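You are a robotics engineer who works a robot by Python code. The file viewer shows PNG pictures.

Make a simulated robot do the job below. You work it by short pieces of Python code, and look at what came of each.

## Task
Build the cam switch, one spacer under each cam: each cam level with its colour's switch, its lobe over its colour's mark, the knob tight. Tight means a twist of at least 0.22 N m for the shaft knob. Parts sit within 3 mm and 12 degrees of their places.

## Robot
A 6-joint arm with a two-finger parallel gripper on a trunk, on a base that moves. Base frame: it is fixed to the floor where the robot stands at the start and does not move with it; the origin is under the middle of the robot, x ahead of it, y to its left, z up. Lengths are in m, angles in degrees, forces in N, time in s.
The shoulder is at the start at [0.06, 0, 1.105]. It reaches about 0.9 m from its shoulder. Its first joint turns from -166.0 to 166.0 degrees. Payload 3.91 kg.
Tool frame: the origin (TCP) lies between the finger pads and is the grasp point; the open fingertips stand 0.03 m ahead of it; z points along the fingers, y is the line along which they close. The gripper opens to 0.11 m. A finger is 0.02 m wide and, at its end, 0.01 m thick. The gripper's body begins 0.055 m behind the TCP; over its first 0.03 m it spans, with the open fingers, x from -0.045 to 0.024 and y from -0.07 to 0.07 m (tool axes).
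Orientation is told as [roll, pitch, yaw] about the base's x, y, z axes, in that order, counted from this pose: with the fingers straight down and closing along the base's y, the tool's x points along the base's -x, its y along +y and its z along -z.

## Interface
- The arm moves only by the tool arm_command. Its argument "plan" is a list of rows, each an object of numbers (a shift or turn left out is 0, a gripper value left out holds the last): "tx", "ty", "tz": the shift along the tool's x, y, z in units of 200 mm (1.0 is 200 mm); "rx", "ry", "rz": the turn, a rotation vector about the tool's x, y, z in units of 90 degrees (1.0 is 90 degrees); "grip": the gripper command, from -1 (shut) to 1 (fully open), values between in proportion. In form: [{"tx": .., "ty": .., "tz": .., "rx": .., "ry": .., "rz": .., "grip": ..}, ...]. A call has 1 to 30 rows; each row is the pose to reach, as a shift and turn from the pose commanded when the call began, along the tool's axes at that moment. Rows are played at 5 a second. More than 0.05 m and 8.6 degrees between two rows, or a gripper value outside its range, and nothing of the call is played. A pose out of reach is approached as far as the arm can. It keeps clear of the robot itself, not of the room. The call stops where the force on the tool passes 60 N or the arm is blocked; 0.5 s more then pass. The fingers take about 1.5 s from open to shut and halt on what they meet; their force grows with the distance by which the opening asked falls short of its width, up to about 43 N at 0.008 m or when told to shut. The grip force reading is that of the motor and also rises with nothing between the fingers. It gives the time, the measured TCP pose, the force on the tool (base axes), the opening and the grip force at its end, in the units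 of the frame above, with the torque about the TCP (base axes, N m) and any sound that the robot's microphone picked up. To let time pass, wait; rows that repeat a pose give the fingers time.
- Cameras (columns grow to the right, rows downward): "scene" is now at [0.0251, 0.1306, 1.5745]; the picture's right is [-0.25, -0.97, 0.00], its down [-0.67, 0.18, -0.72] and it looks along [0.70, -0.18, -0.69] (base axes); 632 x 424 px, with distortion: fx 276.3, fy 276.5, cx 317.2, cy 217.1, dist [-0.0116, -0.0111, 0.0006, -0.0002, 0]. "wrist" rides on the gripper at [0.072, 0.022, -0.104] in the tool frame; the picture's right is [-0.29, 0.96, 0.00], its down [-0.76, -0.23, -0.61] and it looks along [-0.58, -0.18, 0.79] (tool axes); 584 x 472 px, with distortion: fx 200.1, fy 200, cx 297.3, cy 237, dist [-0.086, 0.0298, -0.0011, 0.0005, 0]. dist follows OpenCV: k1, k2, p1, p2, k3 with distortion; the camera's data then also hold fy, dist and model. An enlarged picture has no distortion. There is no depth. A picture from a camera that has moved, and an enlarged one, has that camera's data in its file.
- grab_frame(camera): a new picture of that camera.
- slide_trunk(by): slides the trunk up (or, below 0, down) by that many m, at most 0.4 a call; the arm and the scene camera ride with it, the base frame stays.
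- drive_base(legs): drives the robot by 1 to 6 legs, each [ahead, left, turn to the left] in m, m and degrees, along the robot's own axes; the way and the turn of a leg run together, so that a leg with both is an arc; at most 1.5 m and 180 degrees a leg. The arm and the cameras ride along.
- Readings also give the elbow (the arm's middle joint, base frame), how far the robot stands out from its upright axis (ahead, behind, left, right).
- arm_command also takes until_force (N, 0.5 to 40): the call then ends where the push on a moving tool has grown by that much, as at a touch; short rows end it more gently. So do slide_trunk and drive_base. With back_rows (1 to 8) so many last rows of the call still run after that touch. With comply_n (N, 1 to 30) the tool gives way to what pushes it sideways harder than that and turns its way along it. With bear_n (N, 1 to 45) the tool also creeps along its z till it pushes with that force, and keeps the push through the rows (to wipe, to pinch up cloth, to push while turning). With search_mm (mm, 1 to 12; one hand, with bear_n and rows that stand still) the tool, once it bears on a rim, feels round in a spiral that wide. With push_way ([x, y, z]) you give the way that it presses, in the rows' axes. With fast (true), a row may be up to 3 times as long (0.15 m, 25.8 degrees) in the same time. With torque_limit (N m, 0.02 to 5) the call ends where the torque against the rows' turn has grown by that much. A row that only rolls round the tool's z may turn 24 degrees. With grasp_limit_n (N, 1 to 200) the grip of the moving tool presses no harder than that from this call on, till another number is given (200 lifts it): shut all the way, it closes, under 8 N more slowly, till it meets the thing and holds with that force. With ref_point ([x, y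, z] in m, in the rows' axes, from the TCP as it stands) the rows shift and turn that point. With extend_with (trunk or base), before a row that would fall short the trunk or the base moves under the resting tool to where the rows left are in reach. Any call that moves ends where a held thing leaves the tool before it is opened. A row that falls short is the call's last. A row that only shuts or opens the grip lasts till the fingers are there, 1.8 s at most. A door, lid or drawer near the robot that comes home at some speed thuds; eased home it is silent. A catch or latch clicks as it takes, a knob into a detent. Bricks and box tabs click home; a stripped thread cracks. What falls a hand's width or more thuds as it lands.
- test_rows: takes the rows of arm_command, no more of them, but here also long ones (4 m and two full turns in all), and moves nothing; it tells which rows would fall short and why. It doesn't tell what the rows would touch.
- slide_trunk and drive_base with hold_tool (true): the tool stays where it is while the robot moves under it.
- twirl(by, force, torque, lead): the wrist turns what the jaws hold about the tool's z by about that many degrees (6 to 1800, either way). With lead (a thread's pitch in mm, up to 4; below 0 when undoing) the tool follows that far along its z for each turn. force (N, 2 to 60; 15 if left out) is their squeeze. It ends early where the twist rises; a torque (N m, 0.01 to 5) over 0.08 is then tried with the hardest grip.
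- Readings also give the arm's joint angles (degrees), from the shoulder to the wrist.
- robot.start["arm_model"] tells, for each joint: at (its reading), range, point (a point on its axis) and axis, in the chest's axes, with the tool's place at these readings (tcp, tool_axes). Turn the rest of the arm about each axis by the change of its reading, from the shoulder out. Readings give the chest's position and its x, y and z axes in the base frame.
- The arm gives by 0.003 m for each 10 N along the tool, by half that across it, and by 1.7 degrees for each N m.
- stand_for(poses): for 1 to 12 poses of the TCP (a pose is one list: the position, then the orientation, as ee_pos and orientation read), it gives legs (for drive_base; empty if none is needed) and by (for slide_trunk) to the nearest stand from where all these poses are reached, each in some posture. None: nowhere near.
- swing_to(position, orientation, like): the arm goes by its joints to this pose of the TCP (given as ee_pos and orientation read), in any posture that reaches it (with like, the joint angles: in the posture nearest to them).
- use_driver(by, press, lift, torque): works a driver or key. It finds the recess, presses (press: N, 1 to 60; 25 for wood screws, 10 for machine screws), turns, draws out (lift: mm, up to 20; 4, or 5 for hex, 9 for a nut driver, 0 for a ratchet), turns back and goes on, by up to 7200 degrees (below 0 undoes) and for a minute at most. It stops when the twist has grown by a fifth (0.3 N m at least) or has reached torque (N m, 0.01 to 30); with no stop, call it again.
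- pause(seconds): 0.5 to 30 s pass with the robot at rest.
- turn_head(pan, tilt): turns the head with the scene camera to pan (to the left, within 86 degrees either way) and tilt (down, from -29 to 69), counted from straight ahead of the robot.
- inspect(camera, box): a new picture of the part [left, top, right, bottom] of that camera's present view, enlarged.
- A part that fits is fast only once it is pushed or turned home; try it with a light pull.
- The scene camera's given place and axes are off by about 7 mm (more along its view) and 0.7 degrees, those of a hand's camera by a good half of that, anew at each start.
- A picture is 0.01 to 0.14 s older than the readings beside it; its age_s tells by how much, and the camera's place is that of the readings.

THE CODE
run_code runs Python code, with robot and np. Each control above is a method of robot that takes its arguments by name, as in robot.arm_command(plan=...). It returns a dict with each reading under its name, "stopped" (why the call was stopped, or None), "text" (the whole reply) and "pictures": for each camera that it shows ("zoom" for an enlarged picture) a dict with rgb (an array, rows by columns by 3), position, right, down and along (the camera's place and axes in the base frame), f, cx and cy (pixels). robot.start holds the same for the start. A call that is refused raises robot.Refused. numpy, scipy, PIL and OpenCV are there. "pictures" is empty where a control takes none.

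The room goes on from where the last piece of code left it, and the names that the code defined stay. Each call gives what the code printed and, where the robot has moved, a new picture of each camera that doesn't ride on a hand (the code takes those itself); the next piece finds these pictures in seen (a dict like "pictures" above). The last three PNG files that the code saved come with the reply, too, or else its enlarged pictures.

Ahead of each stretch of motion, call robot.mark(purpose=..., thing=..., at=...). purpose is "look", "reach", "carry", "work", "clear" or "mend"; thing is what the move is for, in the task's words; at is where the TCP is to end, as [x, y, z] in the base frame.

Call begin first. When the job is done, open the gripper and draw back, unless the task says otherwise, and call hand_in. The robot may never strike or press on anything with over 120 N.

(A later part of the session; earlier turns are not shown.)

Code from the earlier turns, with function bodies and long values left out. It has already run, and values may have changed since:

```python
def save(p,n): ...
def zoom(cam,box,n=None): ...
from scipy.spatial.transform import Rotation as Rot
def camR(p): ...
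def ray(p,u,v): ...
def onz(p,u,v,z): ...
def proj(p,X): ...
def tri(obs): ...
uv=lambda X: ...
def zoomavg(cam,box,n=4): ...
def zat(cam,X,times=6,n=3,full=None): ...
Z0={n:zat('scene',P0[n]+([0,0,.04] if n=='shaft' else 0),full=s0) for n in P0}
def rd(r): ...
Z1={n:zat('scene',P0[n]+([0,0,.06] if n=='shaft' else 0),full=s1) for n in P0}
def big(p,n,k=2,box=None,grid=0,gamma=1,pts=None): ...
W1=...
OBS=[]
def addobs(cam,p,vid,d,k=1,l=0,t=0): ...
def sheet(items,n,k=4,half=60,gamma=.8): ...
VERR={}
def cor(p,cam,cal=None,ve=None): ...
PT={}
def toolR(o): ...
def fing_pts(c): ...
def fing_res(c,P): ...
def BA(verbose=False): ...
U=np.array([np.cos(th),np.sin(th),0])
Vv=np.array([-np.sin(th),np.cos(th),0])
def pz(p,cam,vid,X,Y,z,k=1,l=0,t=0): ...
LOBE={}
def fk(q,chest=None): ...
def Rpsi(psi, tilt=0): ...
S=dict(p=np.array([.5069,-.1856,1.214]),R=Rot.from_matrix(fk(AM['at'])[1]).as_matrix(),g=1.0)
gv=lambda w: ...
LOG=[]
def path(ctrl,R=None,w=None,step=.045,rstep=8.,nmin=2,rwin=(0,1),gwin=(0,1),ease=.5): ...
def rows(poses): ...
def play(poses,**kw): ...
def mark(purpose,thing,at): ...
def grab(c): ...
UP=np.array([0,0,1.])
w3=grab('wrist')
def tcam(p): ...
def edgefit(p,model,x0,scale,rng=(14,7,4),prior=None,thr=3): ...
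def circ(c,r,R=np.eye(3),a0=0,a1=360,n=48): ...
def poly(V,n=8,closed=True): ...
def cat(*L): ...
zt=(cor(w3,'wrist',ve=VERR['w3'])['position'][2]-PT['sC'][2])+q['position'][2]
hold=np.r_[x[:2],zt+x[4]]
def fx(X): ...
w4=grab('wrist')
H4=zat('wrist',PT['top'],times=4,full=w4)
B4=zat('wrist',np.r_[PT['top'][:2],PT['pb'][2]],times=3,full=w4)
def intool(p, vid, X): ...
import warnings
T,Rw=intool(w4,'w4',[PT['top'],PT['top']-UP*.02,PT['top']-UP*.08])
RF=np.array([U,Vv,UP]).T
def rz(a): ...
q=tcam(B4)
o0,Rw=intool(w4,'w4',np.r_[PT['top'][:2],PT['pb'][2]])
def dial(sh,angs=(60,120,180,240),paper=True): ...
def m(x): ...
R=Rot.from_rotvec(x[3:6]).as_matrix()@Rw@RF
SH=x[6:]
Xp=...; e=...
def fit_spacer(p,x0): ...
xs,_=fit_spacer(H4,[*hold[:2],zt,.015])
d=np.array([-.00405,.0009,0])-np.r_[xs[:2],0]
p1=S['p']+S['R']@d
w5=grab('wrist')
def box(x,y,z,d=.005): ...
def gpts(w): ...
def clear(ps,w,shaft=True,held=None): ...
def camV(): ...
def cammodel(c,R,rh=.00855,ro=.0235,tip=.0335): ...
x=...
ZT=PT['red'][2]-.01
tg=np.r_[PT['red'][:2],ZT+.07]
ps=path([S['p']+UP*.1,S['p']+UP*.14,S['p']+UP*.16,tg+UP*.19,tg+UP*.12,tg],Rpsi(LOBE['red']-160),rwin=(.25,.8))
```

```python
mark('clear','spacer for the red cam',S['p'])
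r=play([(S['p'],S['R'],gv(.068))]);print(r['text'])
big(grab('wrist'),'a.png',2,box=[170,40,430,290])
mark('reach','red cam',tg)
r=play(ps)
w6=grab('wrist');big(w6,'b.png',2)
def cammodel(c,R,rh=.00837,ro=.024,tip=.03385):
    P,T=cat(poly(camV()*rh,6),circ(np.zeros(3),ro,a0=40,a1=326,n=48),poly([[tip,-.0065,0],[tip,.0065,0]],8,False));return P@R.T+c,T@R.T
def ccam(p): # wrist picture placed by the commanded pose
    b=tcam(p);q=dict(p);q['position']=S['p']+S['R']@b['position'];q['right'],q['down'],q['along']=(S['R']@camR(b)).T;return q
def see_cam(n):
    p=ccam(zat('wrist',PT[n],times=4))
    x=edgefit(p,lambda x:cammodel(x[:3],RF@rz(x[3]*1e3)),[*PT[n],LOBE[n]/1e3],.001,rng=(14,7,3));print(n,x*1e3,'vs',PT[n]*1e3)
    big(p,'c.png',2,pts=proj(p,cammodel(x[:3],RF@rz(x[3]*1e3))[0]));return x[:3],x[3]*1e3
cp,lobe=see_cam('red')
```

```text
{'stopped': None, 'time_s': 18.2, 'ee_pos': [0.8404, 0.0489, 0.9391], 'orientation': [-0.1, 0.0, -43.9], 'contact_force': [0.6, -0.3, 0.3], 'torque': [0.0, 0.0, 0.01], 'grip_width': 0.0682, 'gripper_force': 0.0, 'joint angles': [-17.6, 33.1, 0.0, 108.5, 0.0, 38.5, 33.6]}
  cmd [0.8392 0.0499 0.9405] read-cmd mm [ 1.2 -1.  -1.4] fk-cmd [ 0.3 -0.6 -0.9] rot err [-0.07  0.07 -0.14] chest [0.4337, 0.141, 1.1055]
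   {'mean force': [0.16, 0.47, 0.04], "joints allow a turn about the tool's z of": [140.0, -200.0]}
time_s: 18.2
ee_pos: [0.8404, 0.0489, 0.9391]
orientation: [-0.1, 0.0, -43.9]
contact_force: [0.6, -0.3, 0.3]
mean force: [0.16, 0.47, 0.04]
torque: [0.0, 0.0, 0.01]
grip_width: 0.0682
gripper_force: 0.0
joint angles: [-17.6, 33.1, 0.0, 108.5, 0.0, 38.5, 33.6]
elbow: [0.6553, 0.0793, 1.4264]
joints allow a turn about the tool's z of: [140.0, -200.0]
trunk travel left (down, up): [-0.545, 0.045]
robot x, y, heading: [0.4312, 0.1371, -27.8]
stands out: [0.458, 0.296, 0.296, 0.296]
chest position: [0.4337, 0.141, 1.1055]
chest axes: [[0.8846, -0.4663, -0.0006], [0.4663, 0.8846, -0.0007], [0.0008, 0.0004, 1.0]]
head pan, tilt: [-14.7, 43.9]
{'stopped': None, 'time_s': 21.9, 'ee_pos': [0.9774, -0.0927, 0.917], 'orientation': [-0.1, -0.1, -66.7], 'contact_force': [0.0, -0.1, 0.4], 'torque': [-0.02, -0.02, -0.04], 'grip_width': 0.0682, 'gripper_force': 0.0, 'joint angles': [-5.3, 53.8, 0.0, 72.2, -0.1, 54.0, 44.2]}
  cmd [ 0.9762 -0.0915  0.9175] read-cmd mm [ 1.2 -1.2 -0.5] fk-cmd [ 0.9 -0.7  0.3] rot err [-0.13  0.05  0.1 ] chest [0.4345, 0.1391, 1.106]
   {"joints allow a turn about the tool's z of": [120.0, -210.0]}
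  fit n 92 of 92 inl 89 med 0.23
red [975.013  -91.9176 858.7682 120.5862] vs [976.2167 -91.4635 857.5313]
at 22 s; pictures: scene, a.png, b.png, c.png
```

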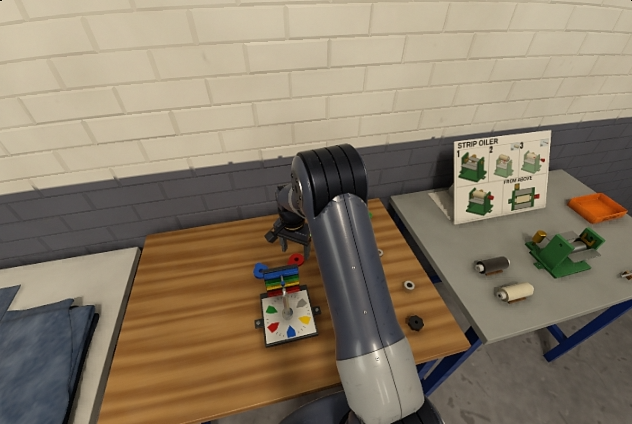

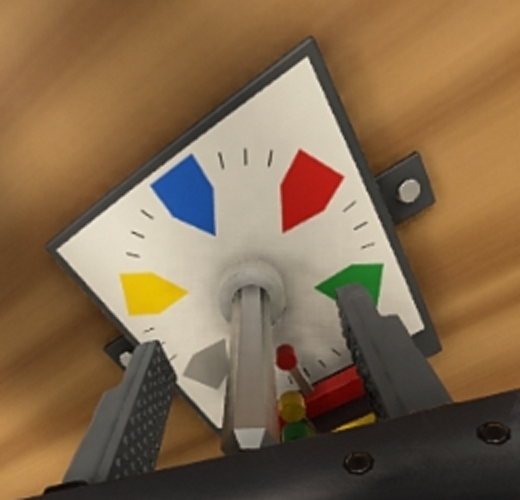

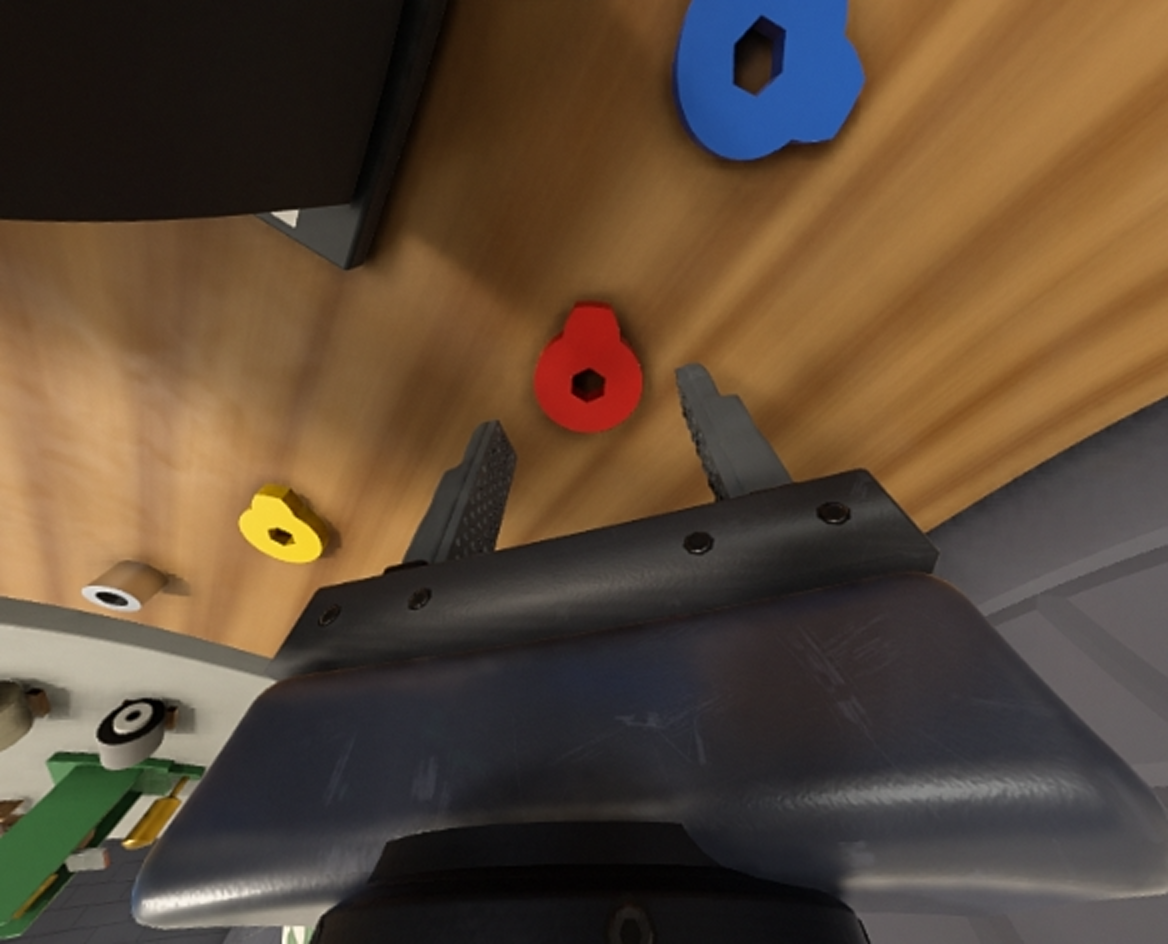

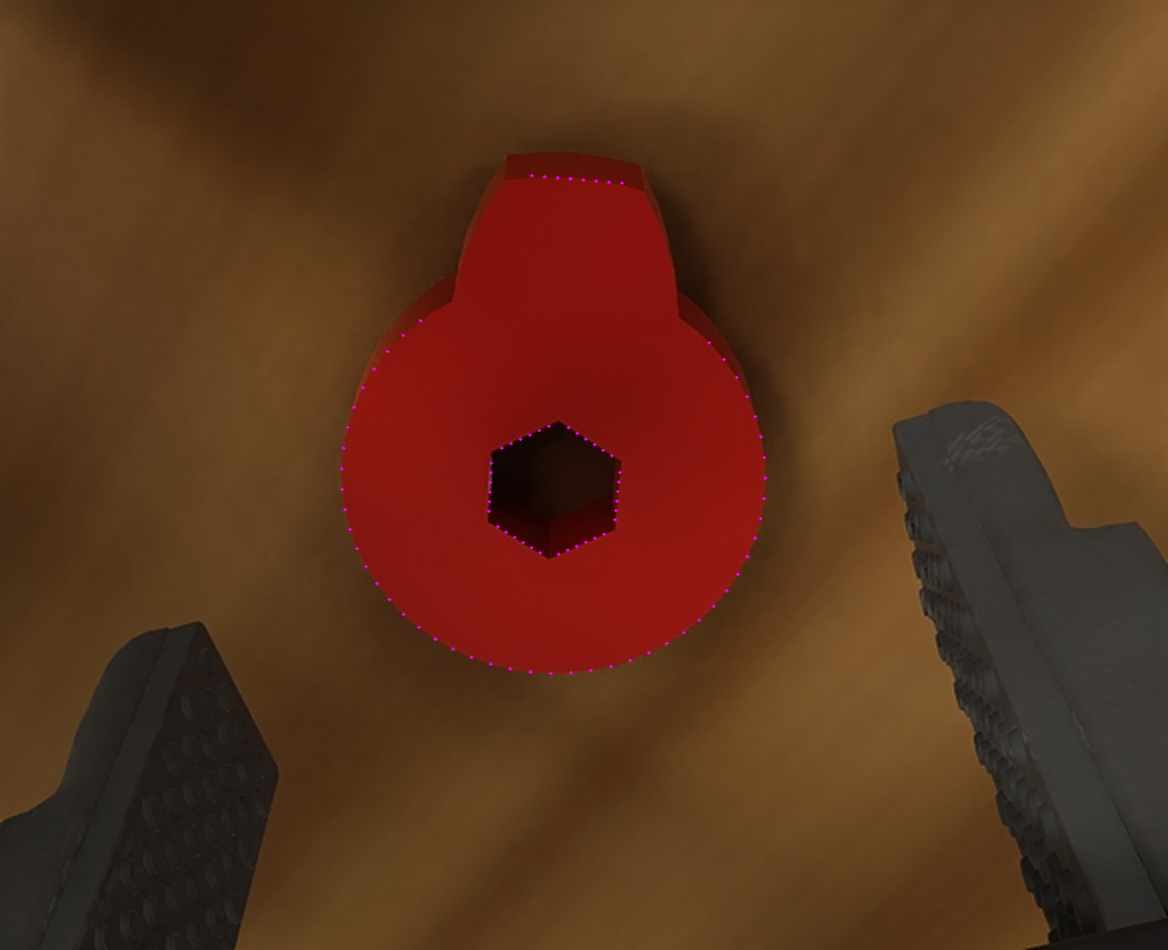

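```python
pb_=ccam(w6);x=edgefit(pb_,lambda x:cammodel(np.r_[x[:2],cp[2]],RF@rz(x[2]*1e3)),[*PT['blue'][:2],LOBE['blue']/1e3],.001,rng=(5,2));print('blue',x*1e3,PT['blue']);LOBE['blue']=x[2]*1e3
def grasp(tg,thing,R=None,lim=25):
    ps=path([tg],R,step=.02,ease=.7);ps+=[(tg,ps[-1][1],-1.)]
    mark('reach',thing,tg);return play(ps,grasp_limit_n=lim)
r=grasp(np.r_[cp[:2],.8804],'red cam')
HC={}
def held_cam(c0,R0,free=True,n='a.png'):
    p=zoomavg('wrist',[222,145,368,263],3);q=tcam(p)
    f=lambda x:(x[:3],Rot.from_rotvec(x[3:6]).as_matrix()@R0)
    x=edgefit(q,lambda x:cammodel(*f(x)),[*c0,0,0,0],.001,rng=(14,7),prior=lambda x:x[3:5]/.002)
    x=edgefit(q,lambda x:cammodel(*f(x)),x,.001,rng=(4,3),prior=lambda x:x[3:5]/.05)
    c,R=f(x);print('cam in tool',c*1e3,'normal',R[:,2],'lobe',np.degrees(np.arctan2(R[1,0],-R[0,0])))
    big(p,n,2,gamma=.7,pts=proj(q,cammodel(c,R)[0]));HC.update(c=c,R=R);return c,R
held_cam(S['R'].T@(cp-S['p']),S['R'].T@RF@rz(lobe))
```

```text
fit n 70 of 92 inl 70 med 0.18
blue [1014.4032   19.5427   15.3887] [1.0161 0.0192 0.8537]
{'stopped': None, 'time_s': 23.8, 'ee_pos': [0.9752, -0.0926, 0.8798], 'orientation': [-0.1, -0.1, -66.7], 'contact_force': [0.7, 0.5, 6.3], 'torque': [0.01, -0.01, 0.0], 'grip_width': 0.0467, 'gripper_force': 23.7, 'joint angles': [-5.0, 57.8, 0.0, 72.3, -0.1, 49.9, 44.0]}
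  cmd [ 0.975  -0.0919  0.8804] read-cmd mm [ 0.2 -0.7 -0.6] fk-cmd [ 0.3 -2.5  0.1] rot err [-0.13  0.05  0.1 ] chest [0.4342, 0.1392, 1.106]
   {"joints allow a turn about the tool's z of": [120.0, -210.0]}
  fit n 92 of 92 inl 82 med 0.26
  fit n 88 of 92 inl 85 med 0.23
cam in tool [ 0.9569 -0.2427 22.0679] normal [-0.0016  0.0009 -1.    ] lobe 158.52640995600987
at 24 s; pictures: scene, a.png
```

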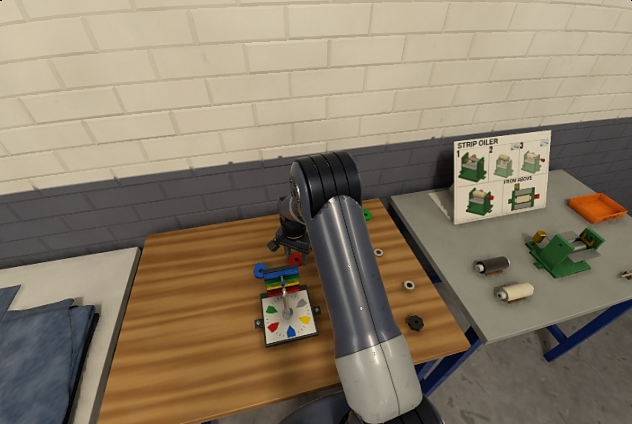

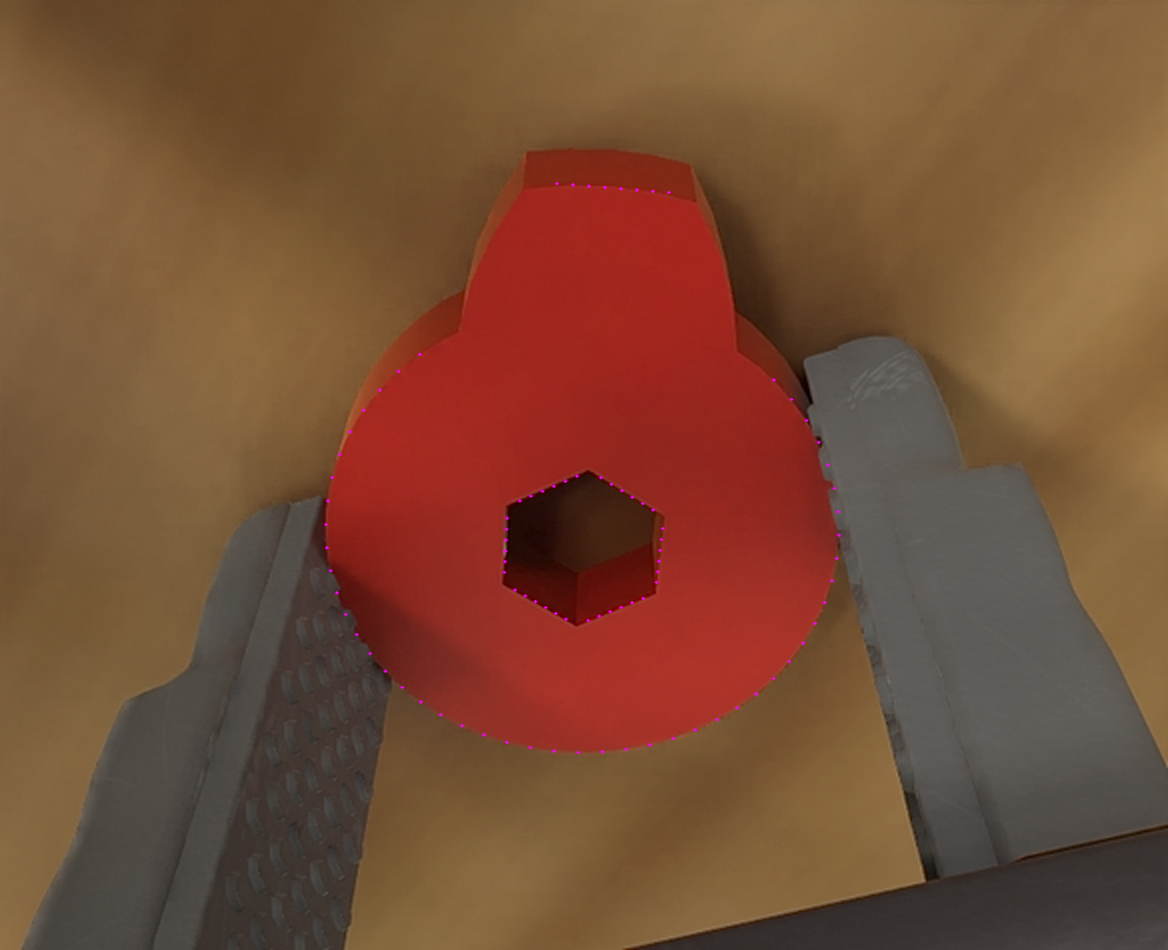

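```python
def cam_goal(ang,gap=.006):
    Rg=RF@rz(ang)@HC['R'].T;return PT['top']+UP*(gap+.01)-Rg@HC['c'],Rg
def cam_pts():
    P=cammodel(HC['c'],HC['R'])[0];return np.vstack([P,P-HC['R'][:,2]*.01])
def see_dial(n='b.png'):
    o=np.r_[PT['top'][:2],PT['pb'][2]];p=zat('wrist',o,times=2.8);q=tcam(p);R0=S['R'].T@RF;o0=S['R'].T@(o-S['p'])
    P,T=cat(dial(SH,angs=(60,120,180,240,300),paper=False),poly(np.array([[1,1,0],[-1,1,0],[-1,-1,0],[1,-1,0]])*.065,24,False))
    def m(x):
        R=Rot.from_rotvec(x[3:6]).as_matrix()@R0;return P@R.T+x[:3],T@R.T
    x=edgefit(q,m,[*o0,0,0,0],.001,rng=(12,6,3,1.5),prior=lambda x:x[3:]/.004,thr=8)
    R=Rot.from_rotvec(x[3:6]).as_matrix()@R0;big(p,n,2,gamma=.8,pts=proj(q,m(x)[0]))
    print('dial',x*1e3,'hex top in tool',(x[:3]+R@UP*.107)*1e3);return x[:3],R
tg,Rg=cam_goal(120)
ps=path([S['p']+UP*.14,S['p']+UP*.2,tg+UP*.06+U*.03,tg],Rg)
cl=clear(ps,.047,held=cam_pts());print(len(ps),cl);assert min(cl[:-2])>14
mark('carry','red cam',tg)
r=play(ps)
held_cam(HC['c'],HC['R']);od,Rd=see_dial()
def rel(): 
    M=Rd.T@HC['R'];print('cam in fixture mm',(Rd.T@(HC['c']-od)*1e3),'lobe',np.degrees(np.arctan2(M[1,0],M[0,0])),'normal',M[:,2])
rel();big(zat('scene',PT['top']),'c.png',2,gamma=.7);
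```

```text
12 [18, 24, 41, 68, 68, 54, 48, 51, 40, 28, 17, 5]
{'stopped': None, 'time_s': 27.3, 'ee_pos': [0.8391, 0.0458, 1.0276], 'orientation': [0.0, -0.1, -67.2], 'contact_force': [0.2, 0.3, -0.3], 'torque': [0.0, -0.03, 0.03], 'grip_width': 0.0467, 'gripper_force': 23.5, 'joint angles': [-17.3, 21.2, 0.0, 104.8, -0.1, 53.9, 56.8]}
  cmd [0.8405 0.0483 1.027 ] read-cmd mm [-1.4 -2.5  0.6] fk-cmd [-0.4 -2.6  0.7] rot err [-0.03  0.04  0.09] chest [0.4349, 0.1394, 1.1044]
   {"joints allow a turn about the tool's z of": [110.0, -230.0]}
  fit n 87 of 92 inl 76 med 0.4
  fit n 86 of 92 inl 79 med 0.32
cam in tool [ 0.9457 -0.3047 22.1485] normal [ 0.0004 -0.0024 -1.    ] lobe 159.0486526451969
  fit n 182 of 222 inl 185 med 0.01
dial [  1.2613   1.4174 166.0855  -0.8936  -0.028   -0.2891] hex top in tool [ 1.0984  1.4213 59.0856]
cam in fixture mm [ -1.0007  -1.4111 143.9373] lobe 120.50558365718639 normal [-0.0031 -0.0007  1.    ]
at 27 s; pictures: scene, a.png, b.png, c.png
```

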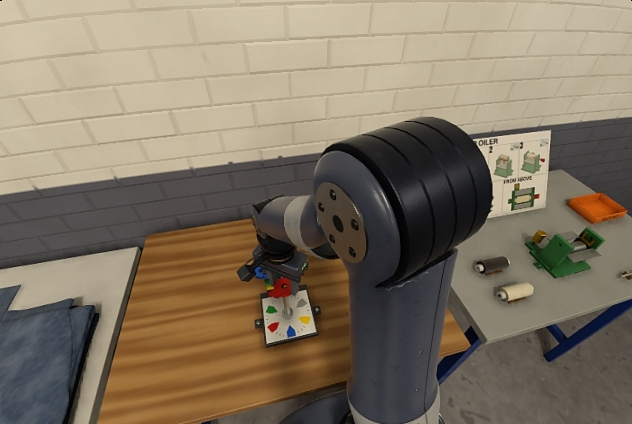

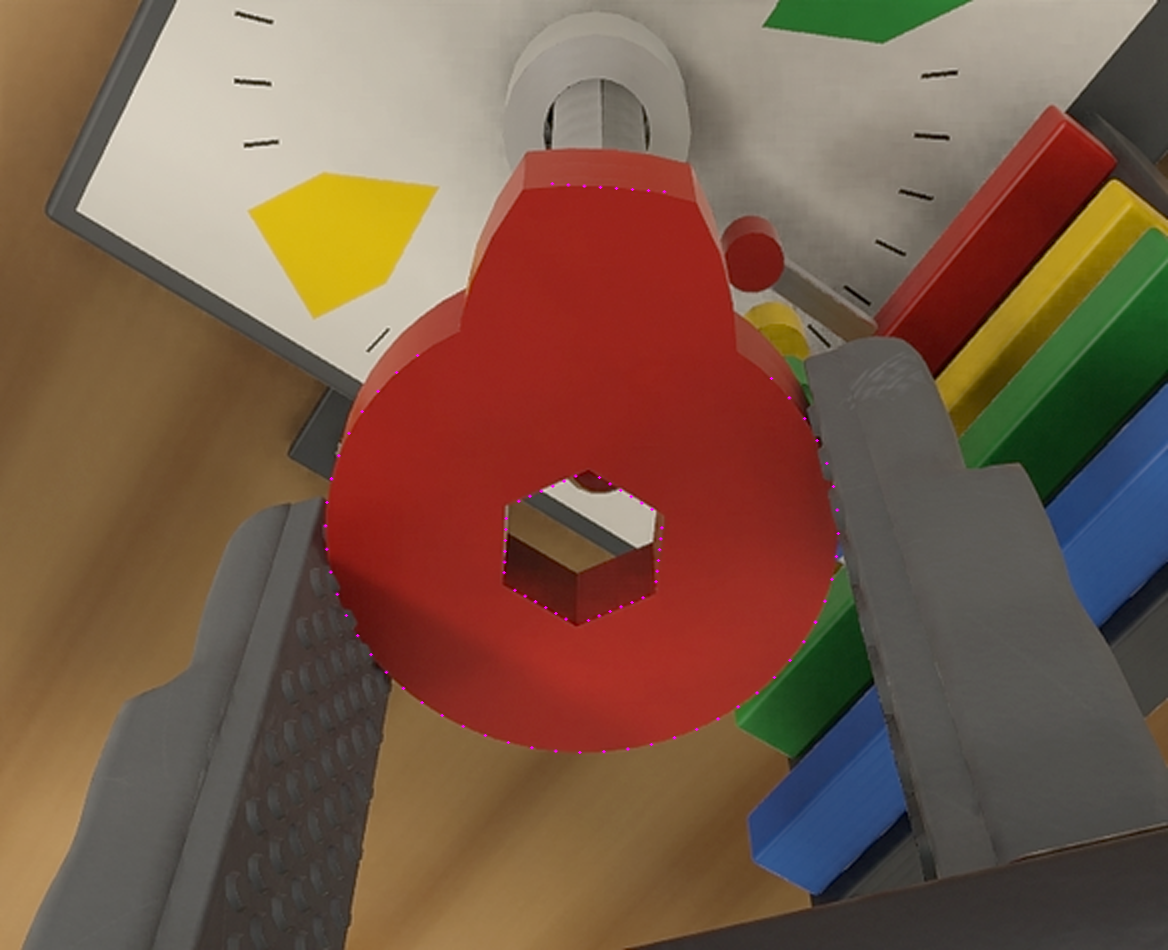

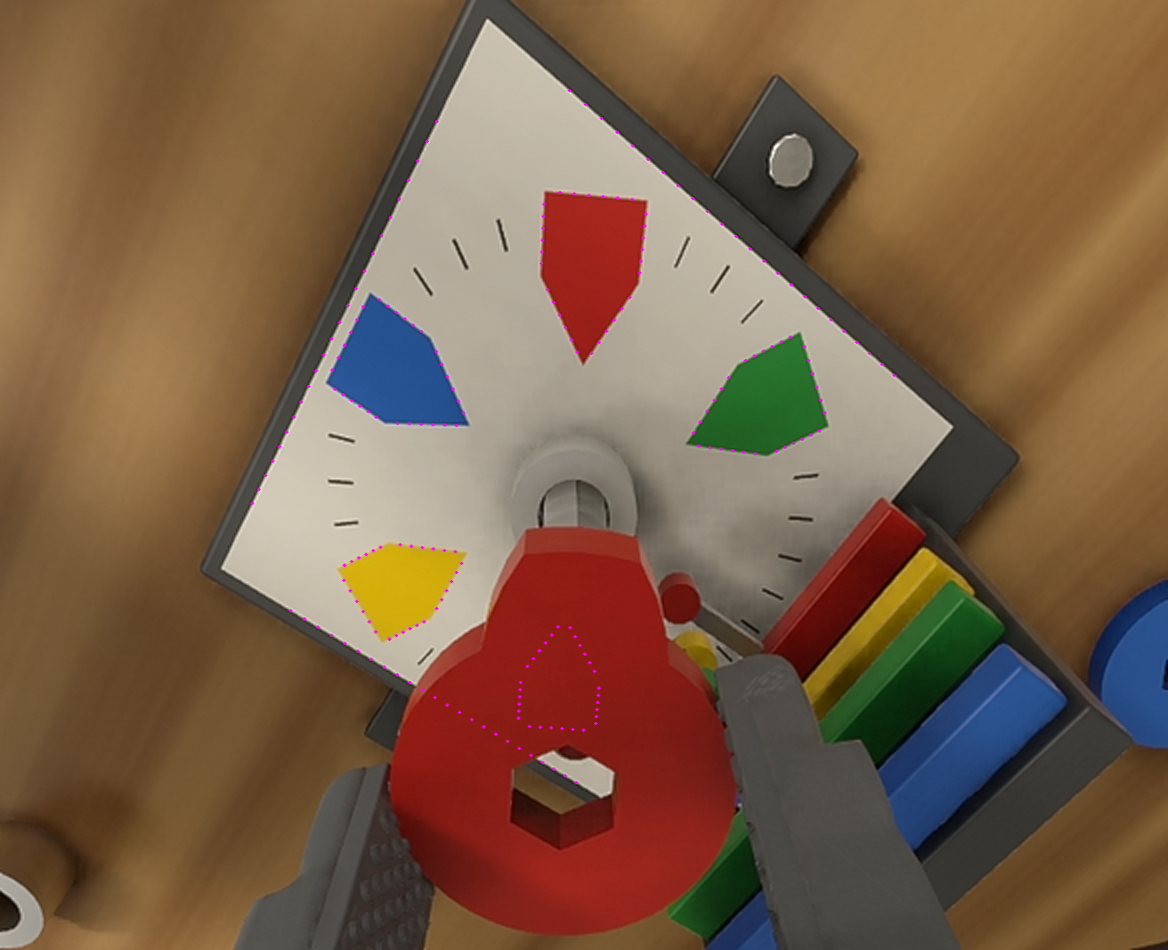

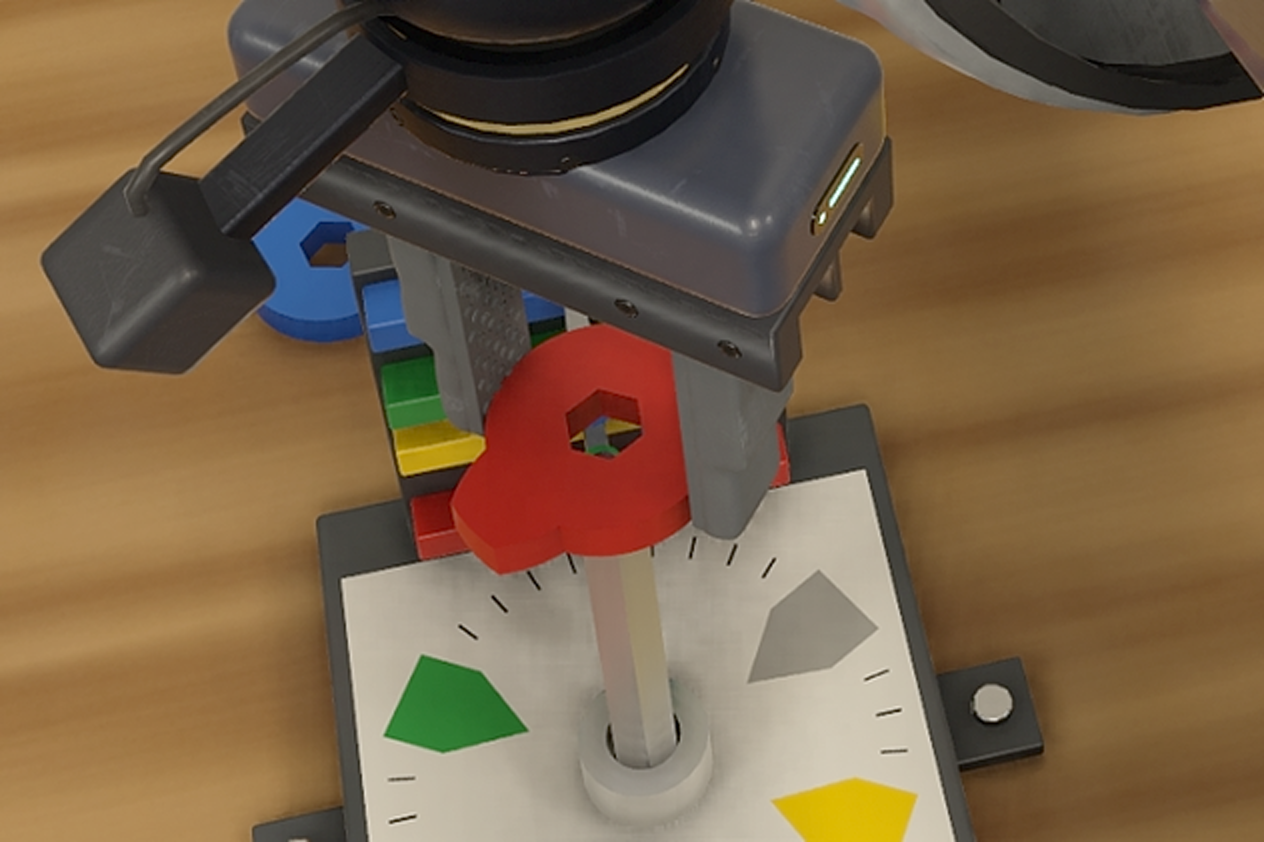

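```python
def lower_cam(ang,zend,thing,frac=1.,uf=8):
    # zend: height of the cam's top over the dial at the end
    Rw=S['R']@Rd;ow=S['p']+S['R']@od;c=Rd.T@(HC['c']-od)
    M=Rd.T@HC['R'];dl=ang-np.degrees(np.arctan2(M[1,0],M[0,0]));Rg=rz(dl)@S['R']
    if np.hypot(*M[:2,2])>.012: Rg=Rw@rz(ang)@HC['R'].T
    p1=S['p']+S['R']@HC['c']-frac*Rw@np.r_[c[:2],0]-Rg@HC['c'];D=c[2]-zend;n=int(np.ceil(D/.005))
    ps=[(p1-UP*z,Rg,None) for z in np.linspace(D/n,D,n)];print('clear',min(clear(ps,.047,shaft=False)))
    mark('carry',thing,ps[-1][0]);return play(ps,until_force=uf)
r=lower_cam(120,.127-.051-.022,'red cam',frac=.9)
big(grab('wrist'),'a.png',3,box=[150,30,450,300]);od,Rd=see_dial();rel();big(zat('scene',PT['top']-UP*.05),'c.png',2,gamma=.7);
```

```text
clear 7
{'stopped': "stopped in row 14: the force on the tool changed by as much as was asked; the commanded pose now lies on the row's line, as far along as the tool got", 'time_s': 30.6, 'ee_pos': [0.8405, 0.0483, 0.9684], 'orientation': [-0.4, -0.1, -67.7], 'contact_force': [-3.5, -3.3, 0.3], 'torque': [-0.08, 0.09, 0.03], 'grip_width': 0.0467, 'gripper_force': 23.4, 'joint angles': [-17.7, 29.4, 0.0, 107.4, -0.4, 43.6, 57.8]}
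  cmd [0.8419 0.049  0.937 ] read-cmd mm [-1.4 -0.7 31.4] fk-cmd [-0.5 -2.1 28.6] rot err [-0.18  0.42  0.09] chest [0.4349, 0.139, 1.1044]
   {"joints allow a turn about the tool's z of": [110.0, -230.0], 'stopped in row 14': "the force on the tool changed by as much as was asked; the commanded pose now lies on the row's line, as far along as the tool got"}
time_s: 30.6
ee_pos: [0.8405, 0.0483, 0.9684]
orientation: [-0.4, -0.1, -67.7]
contact_force: [-3.5, -3.3, 0.3]
torque: [-0.08, 0.09, 0.03]
grip_width: 0.0467
gripper_force: 23.4
joint angles: [-17.7, 29.4, 0.0, 107.4, -0.4, 43.6, 57.8]
elbow: [0.6344, 0.0852, 1.4366]
joints allow a turn about the tool's z of: [110.0, -230.0]
trunk travel left (down, up): [-0.545, 0.045]
robot x, y, heading: [0.4313, 0.1371, -27.8]
stands out: [0.46, 0.296, 0.296, 0.296]
chest position: [0.4349, 0.139, 1.1044]
chest axes: [[0.8846, -0.4663, -0.0004], [0.4663, 0.8846, -0.0003], [0.0005, 0.0001, 1.0]]
head pan, tilt: [-14.7, 43.9]
stopped in row 14: the force on the tool changed by as much as was asked; the commanded pose now lies on the row's line, as far along as the tool got
  fit n 177 of 222 inl 180 med 0.02
dial [  0.9477  -0.3861 104.6897   0.0335  -0.9147  -1.9699] hex top in tool [ 0.8573 -1.1293 -2.3077]
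cam in fixture mm [ 0.36    0.5511 82.5386] lobe 119.99464138999765 normal [0.0019 0.0043 1.    ]
at 31 s; pictures: scene, a.png, b.png, c.png
```

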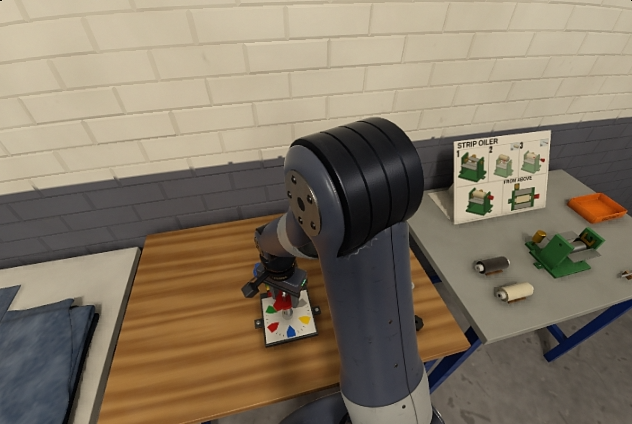

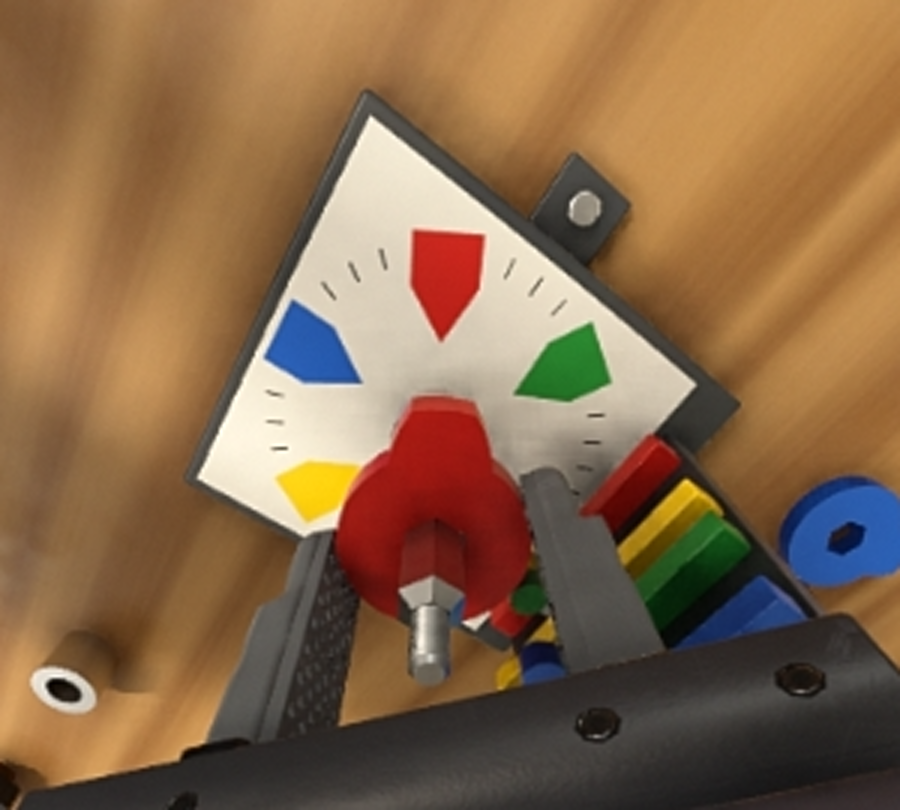

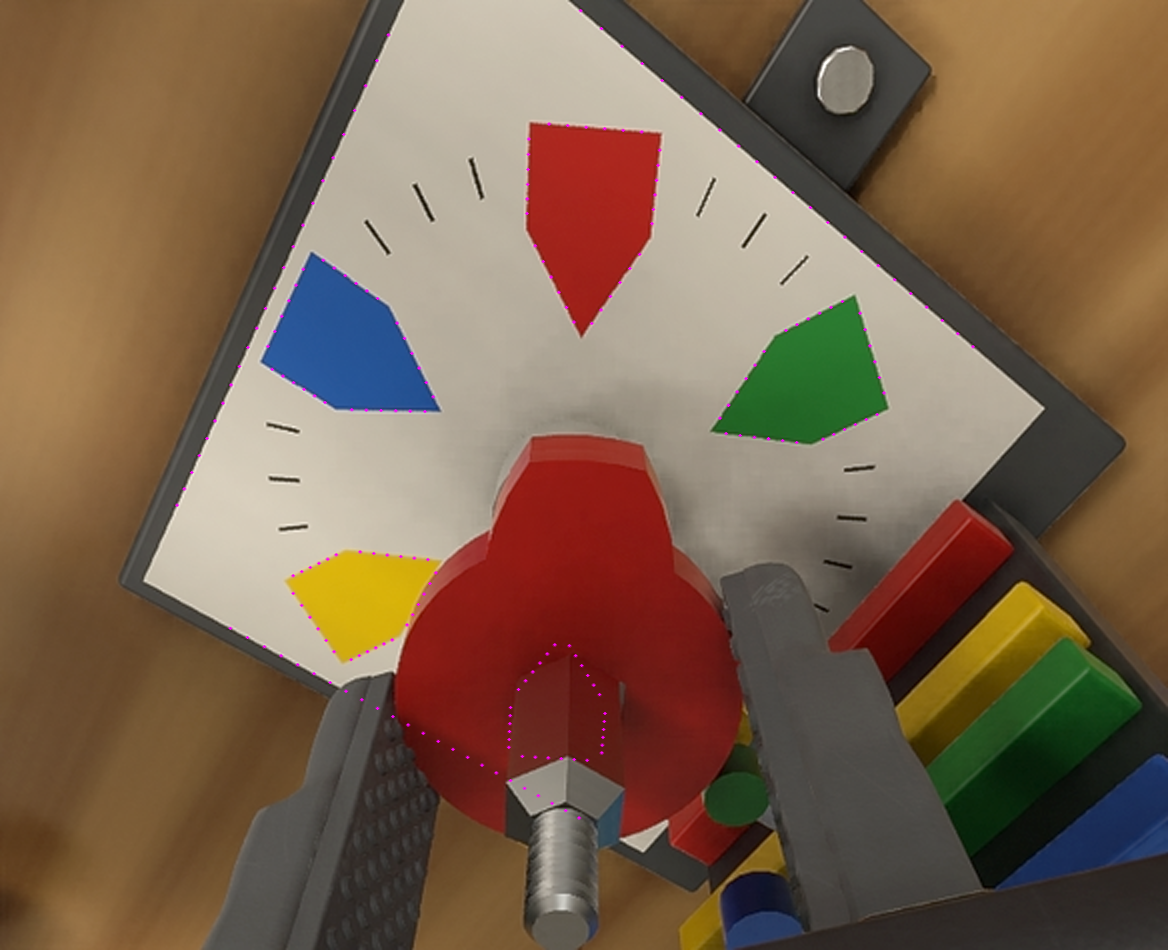

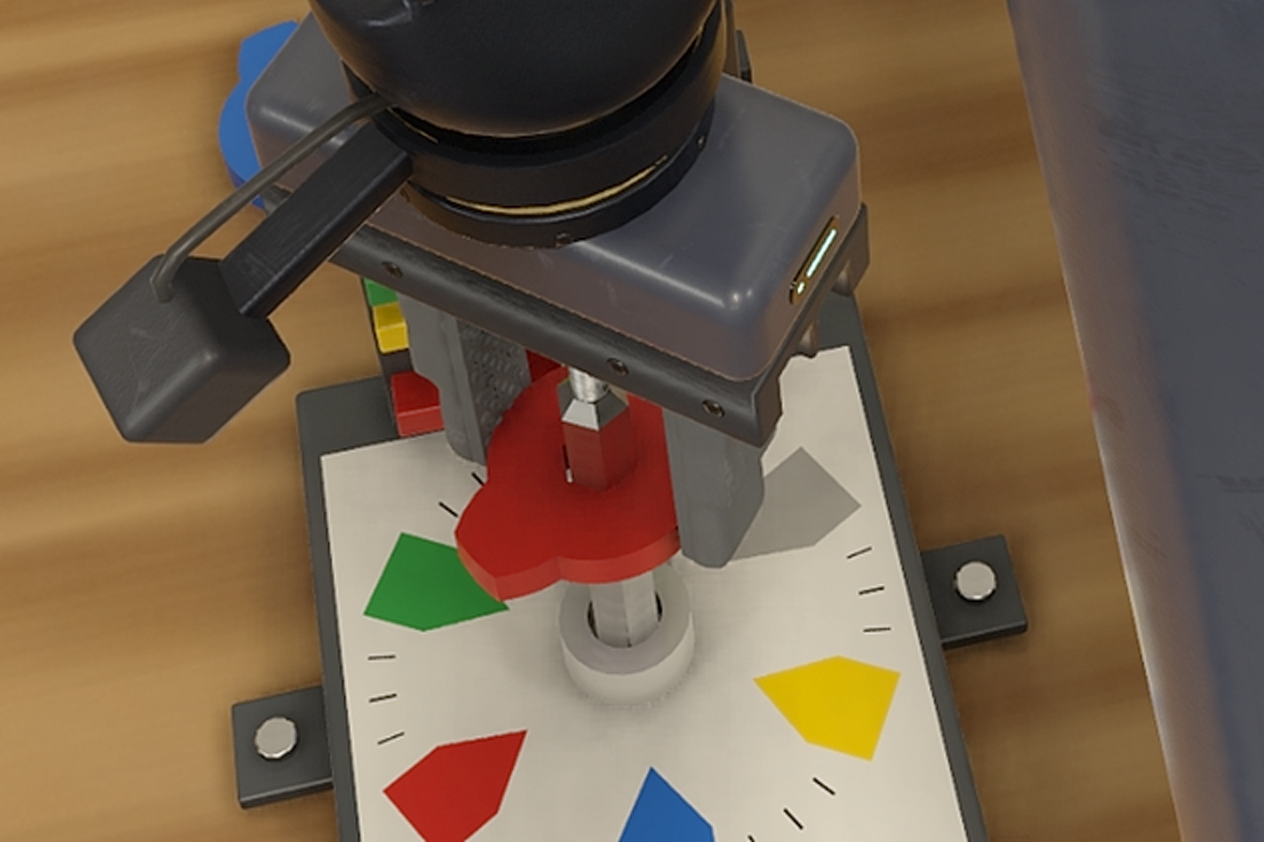

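```python
S['p']=np.r_[LOG[-1][0][:2],.9663];S['R']=LOG[-1][1].copy()
SHAFT=np.array([.8403,.0489]);ZD=.8616
p1=np.r_[SHAFT-(S['R']@HC['c'])[:2],S['p'][2]];print(p1-S['p'])
ps=[(p1-UP*z,S['R'],None) for z in np.linspace(.004,.0282,6)]
mark('carry','red cam',ps[-1][0])
r=play(ps,until_force=12)
od,Rd=see_dial();rel()
print(clear([(S['p'],S['R'],None)],.056,shaft=False))
```

```text
[-0.001  -0.0008  0.    ]
{'stopped': None, 'time_s': 32.2, 'ee_pos': [0.8411, 0.0482, 0.9395], 'orientation': [-0.3, 0.0, -67.6], 'contact_force': [-2.6, -1.3, 1.3], 'torque': [-0.05, 0.1, 0.07], 'grip_width': 0.0467, 'gripper_force': 23.7, 'joint angles': [-17.6, 33.2, 0.0, 108.2, -0.2, 38.8, 57.6]}
  cmd [0.8409 0.0482 0.9381] read-cmd mm [0.2 0.  1.4] fk-cmd [ 0.9 -1.2  0.9] rot err [-0.05  0.36  0.19] chest [0.4349, 0.1393, 1.1044]
   {"joints allow a turn about the tool's z of": [110.0, -230.0]}
  fit n 165 of 222 inl 165 med 0.02
dial [ 0.9072 -0.6298 77.3982 -4.9956 -0.542  -0.0707] hex top in tool [  0.7993  -1.0648 -29.6008]
cam in fixture mm [ 0.2731  0.4863 55.2479] lobe 120.01250263940022 normal [-0.0001  0.0022  1.    ]
[10]
at 32 s; pictures: scene, b.png
```

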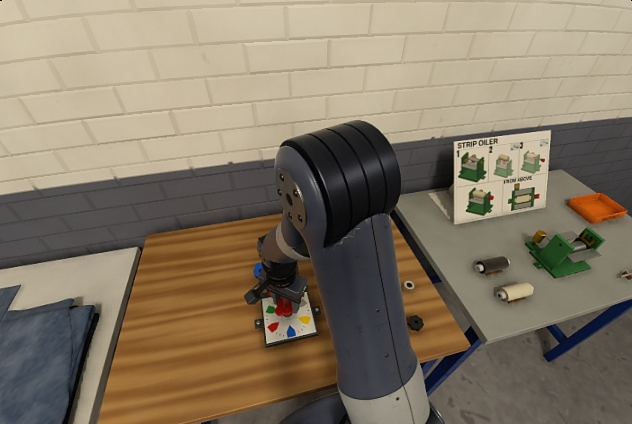

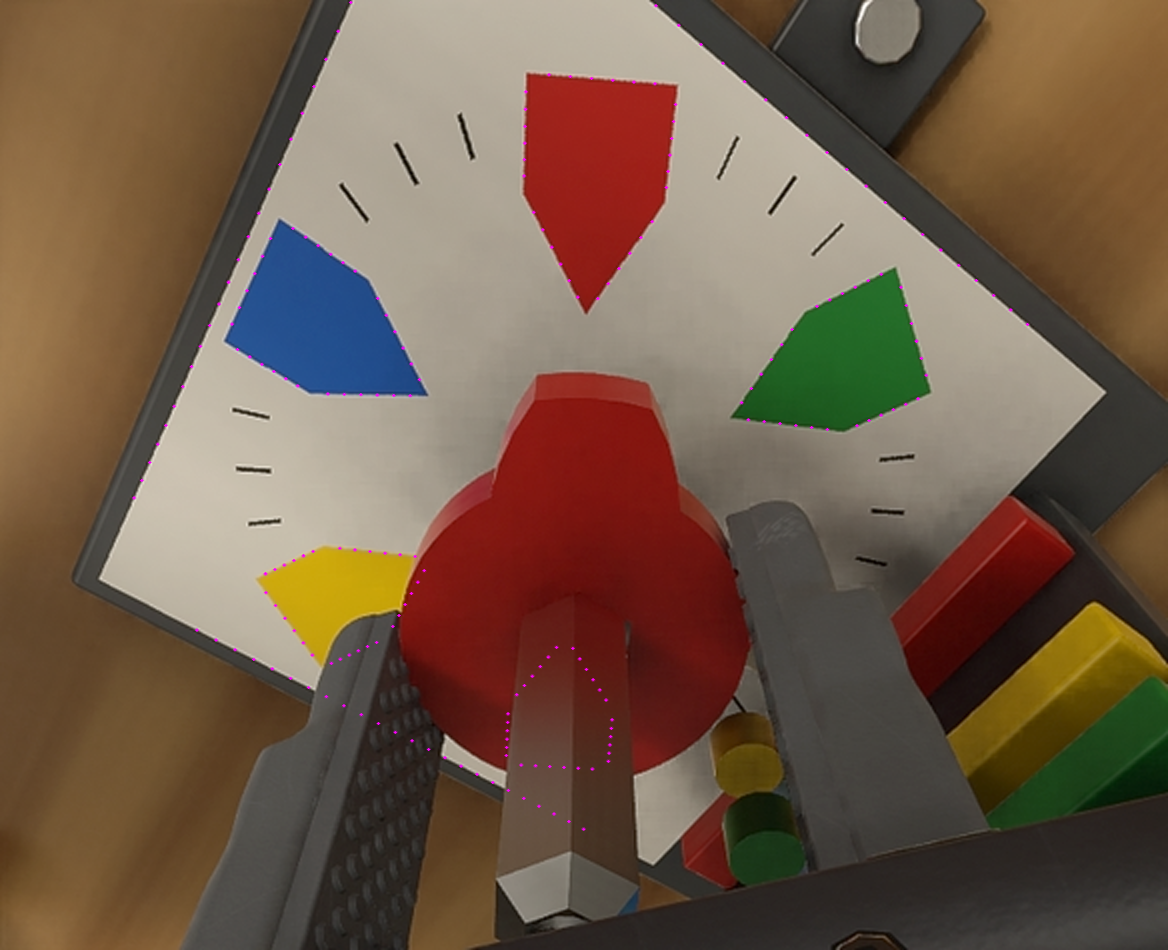

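```python
mark('clear','red cam',S['p'])
r=play([(S['p'],S['R'],gv(.057))])
od,Rd=see_dial()
def seated(ang,z,n='a.png'):
    p=zat('wrist',np.r_[SHAFT,ZD+z],times=4);q=tcam(p)
    def m(x):
        P,T=cammodel(x[:3],rz(x[3]*1e3));return P[36:]@Rd.T+od,T[36:]@Rd.T
    x=edgefit(q,m,[0,0,z,ang/1e3],.001,rng=(10,5,3));print('seated',x*1e3);big(p,n,2,gamma=.7,pts=proj(q,m(x)[0]))
seated(120,.025);print('shaft in cmd frame',S['p']+S['R']@od)
tg=np.r_[PT['sA'][:2],PT['sA'][2]+.055]
ps=path([S['p']+UP*.1,S['p']+UP*.13,S['p']+UP*.14,tg+UP*.15,tg+UP*.08,tg],Rpsi(-22),rwin=(.35,.9))
print(len(ps),clear(ps,.057),robot.test_rows(plan=rows(ps+[(tg-UP*.04,ps[-1][1],None)]))['text'])
```

```text
{'stopped': None, 'time_s': 32.7, 'ee_pos': [0.8417, 0.048, 0.938], 'orientation': [-0.3, 0.0, -67.6], 'contact_force': [0.1, 0.0, -0.6], 'torque': [-0.01, -0.01, 0.05], 'grip_width': 0.0566, 'gripper_force': 0.1, 'joint angles': [-17.6, 33.4, 0.0, 108.0, -0.3, 38.8, 57.7]}
  cmd [0.8409 0.0482 0.9381] read-cmd mm [ 0.8 -0.2 -0.1] fk-cmd [ 2.2 -1.4  0.2] rot err [-0.05  0.36  0.19] chest [0.4352, 0.1394, 1.1044]
   {'mean force': [-0.99, -0.08, 0.23], "joints allow a turn about the tool's z of": [110.0, -230.0]}
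  fit n 170 of 222 inl 171 med 0.03
dial [ 0.98   -1.8077 76.8831 -6.7625 -1.4884  0.1812] hex top in tool [  0.9734  -2.4318 -30.1151]
  fit n 48 of 56 inl 47 med 0.03
seated [  0.0861  -0.3032  24.458  120.4135]
shaft in cmd frame [0.839  0.0483 0.8612]
13 [10, 10, 9, 13, 22, 39, 58, 90, 117, 109, 92, 79, 70] every row is in reach
at 33 s; pictures: scene, b.png, a.png
```

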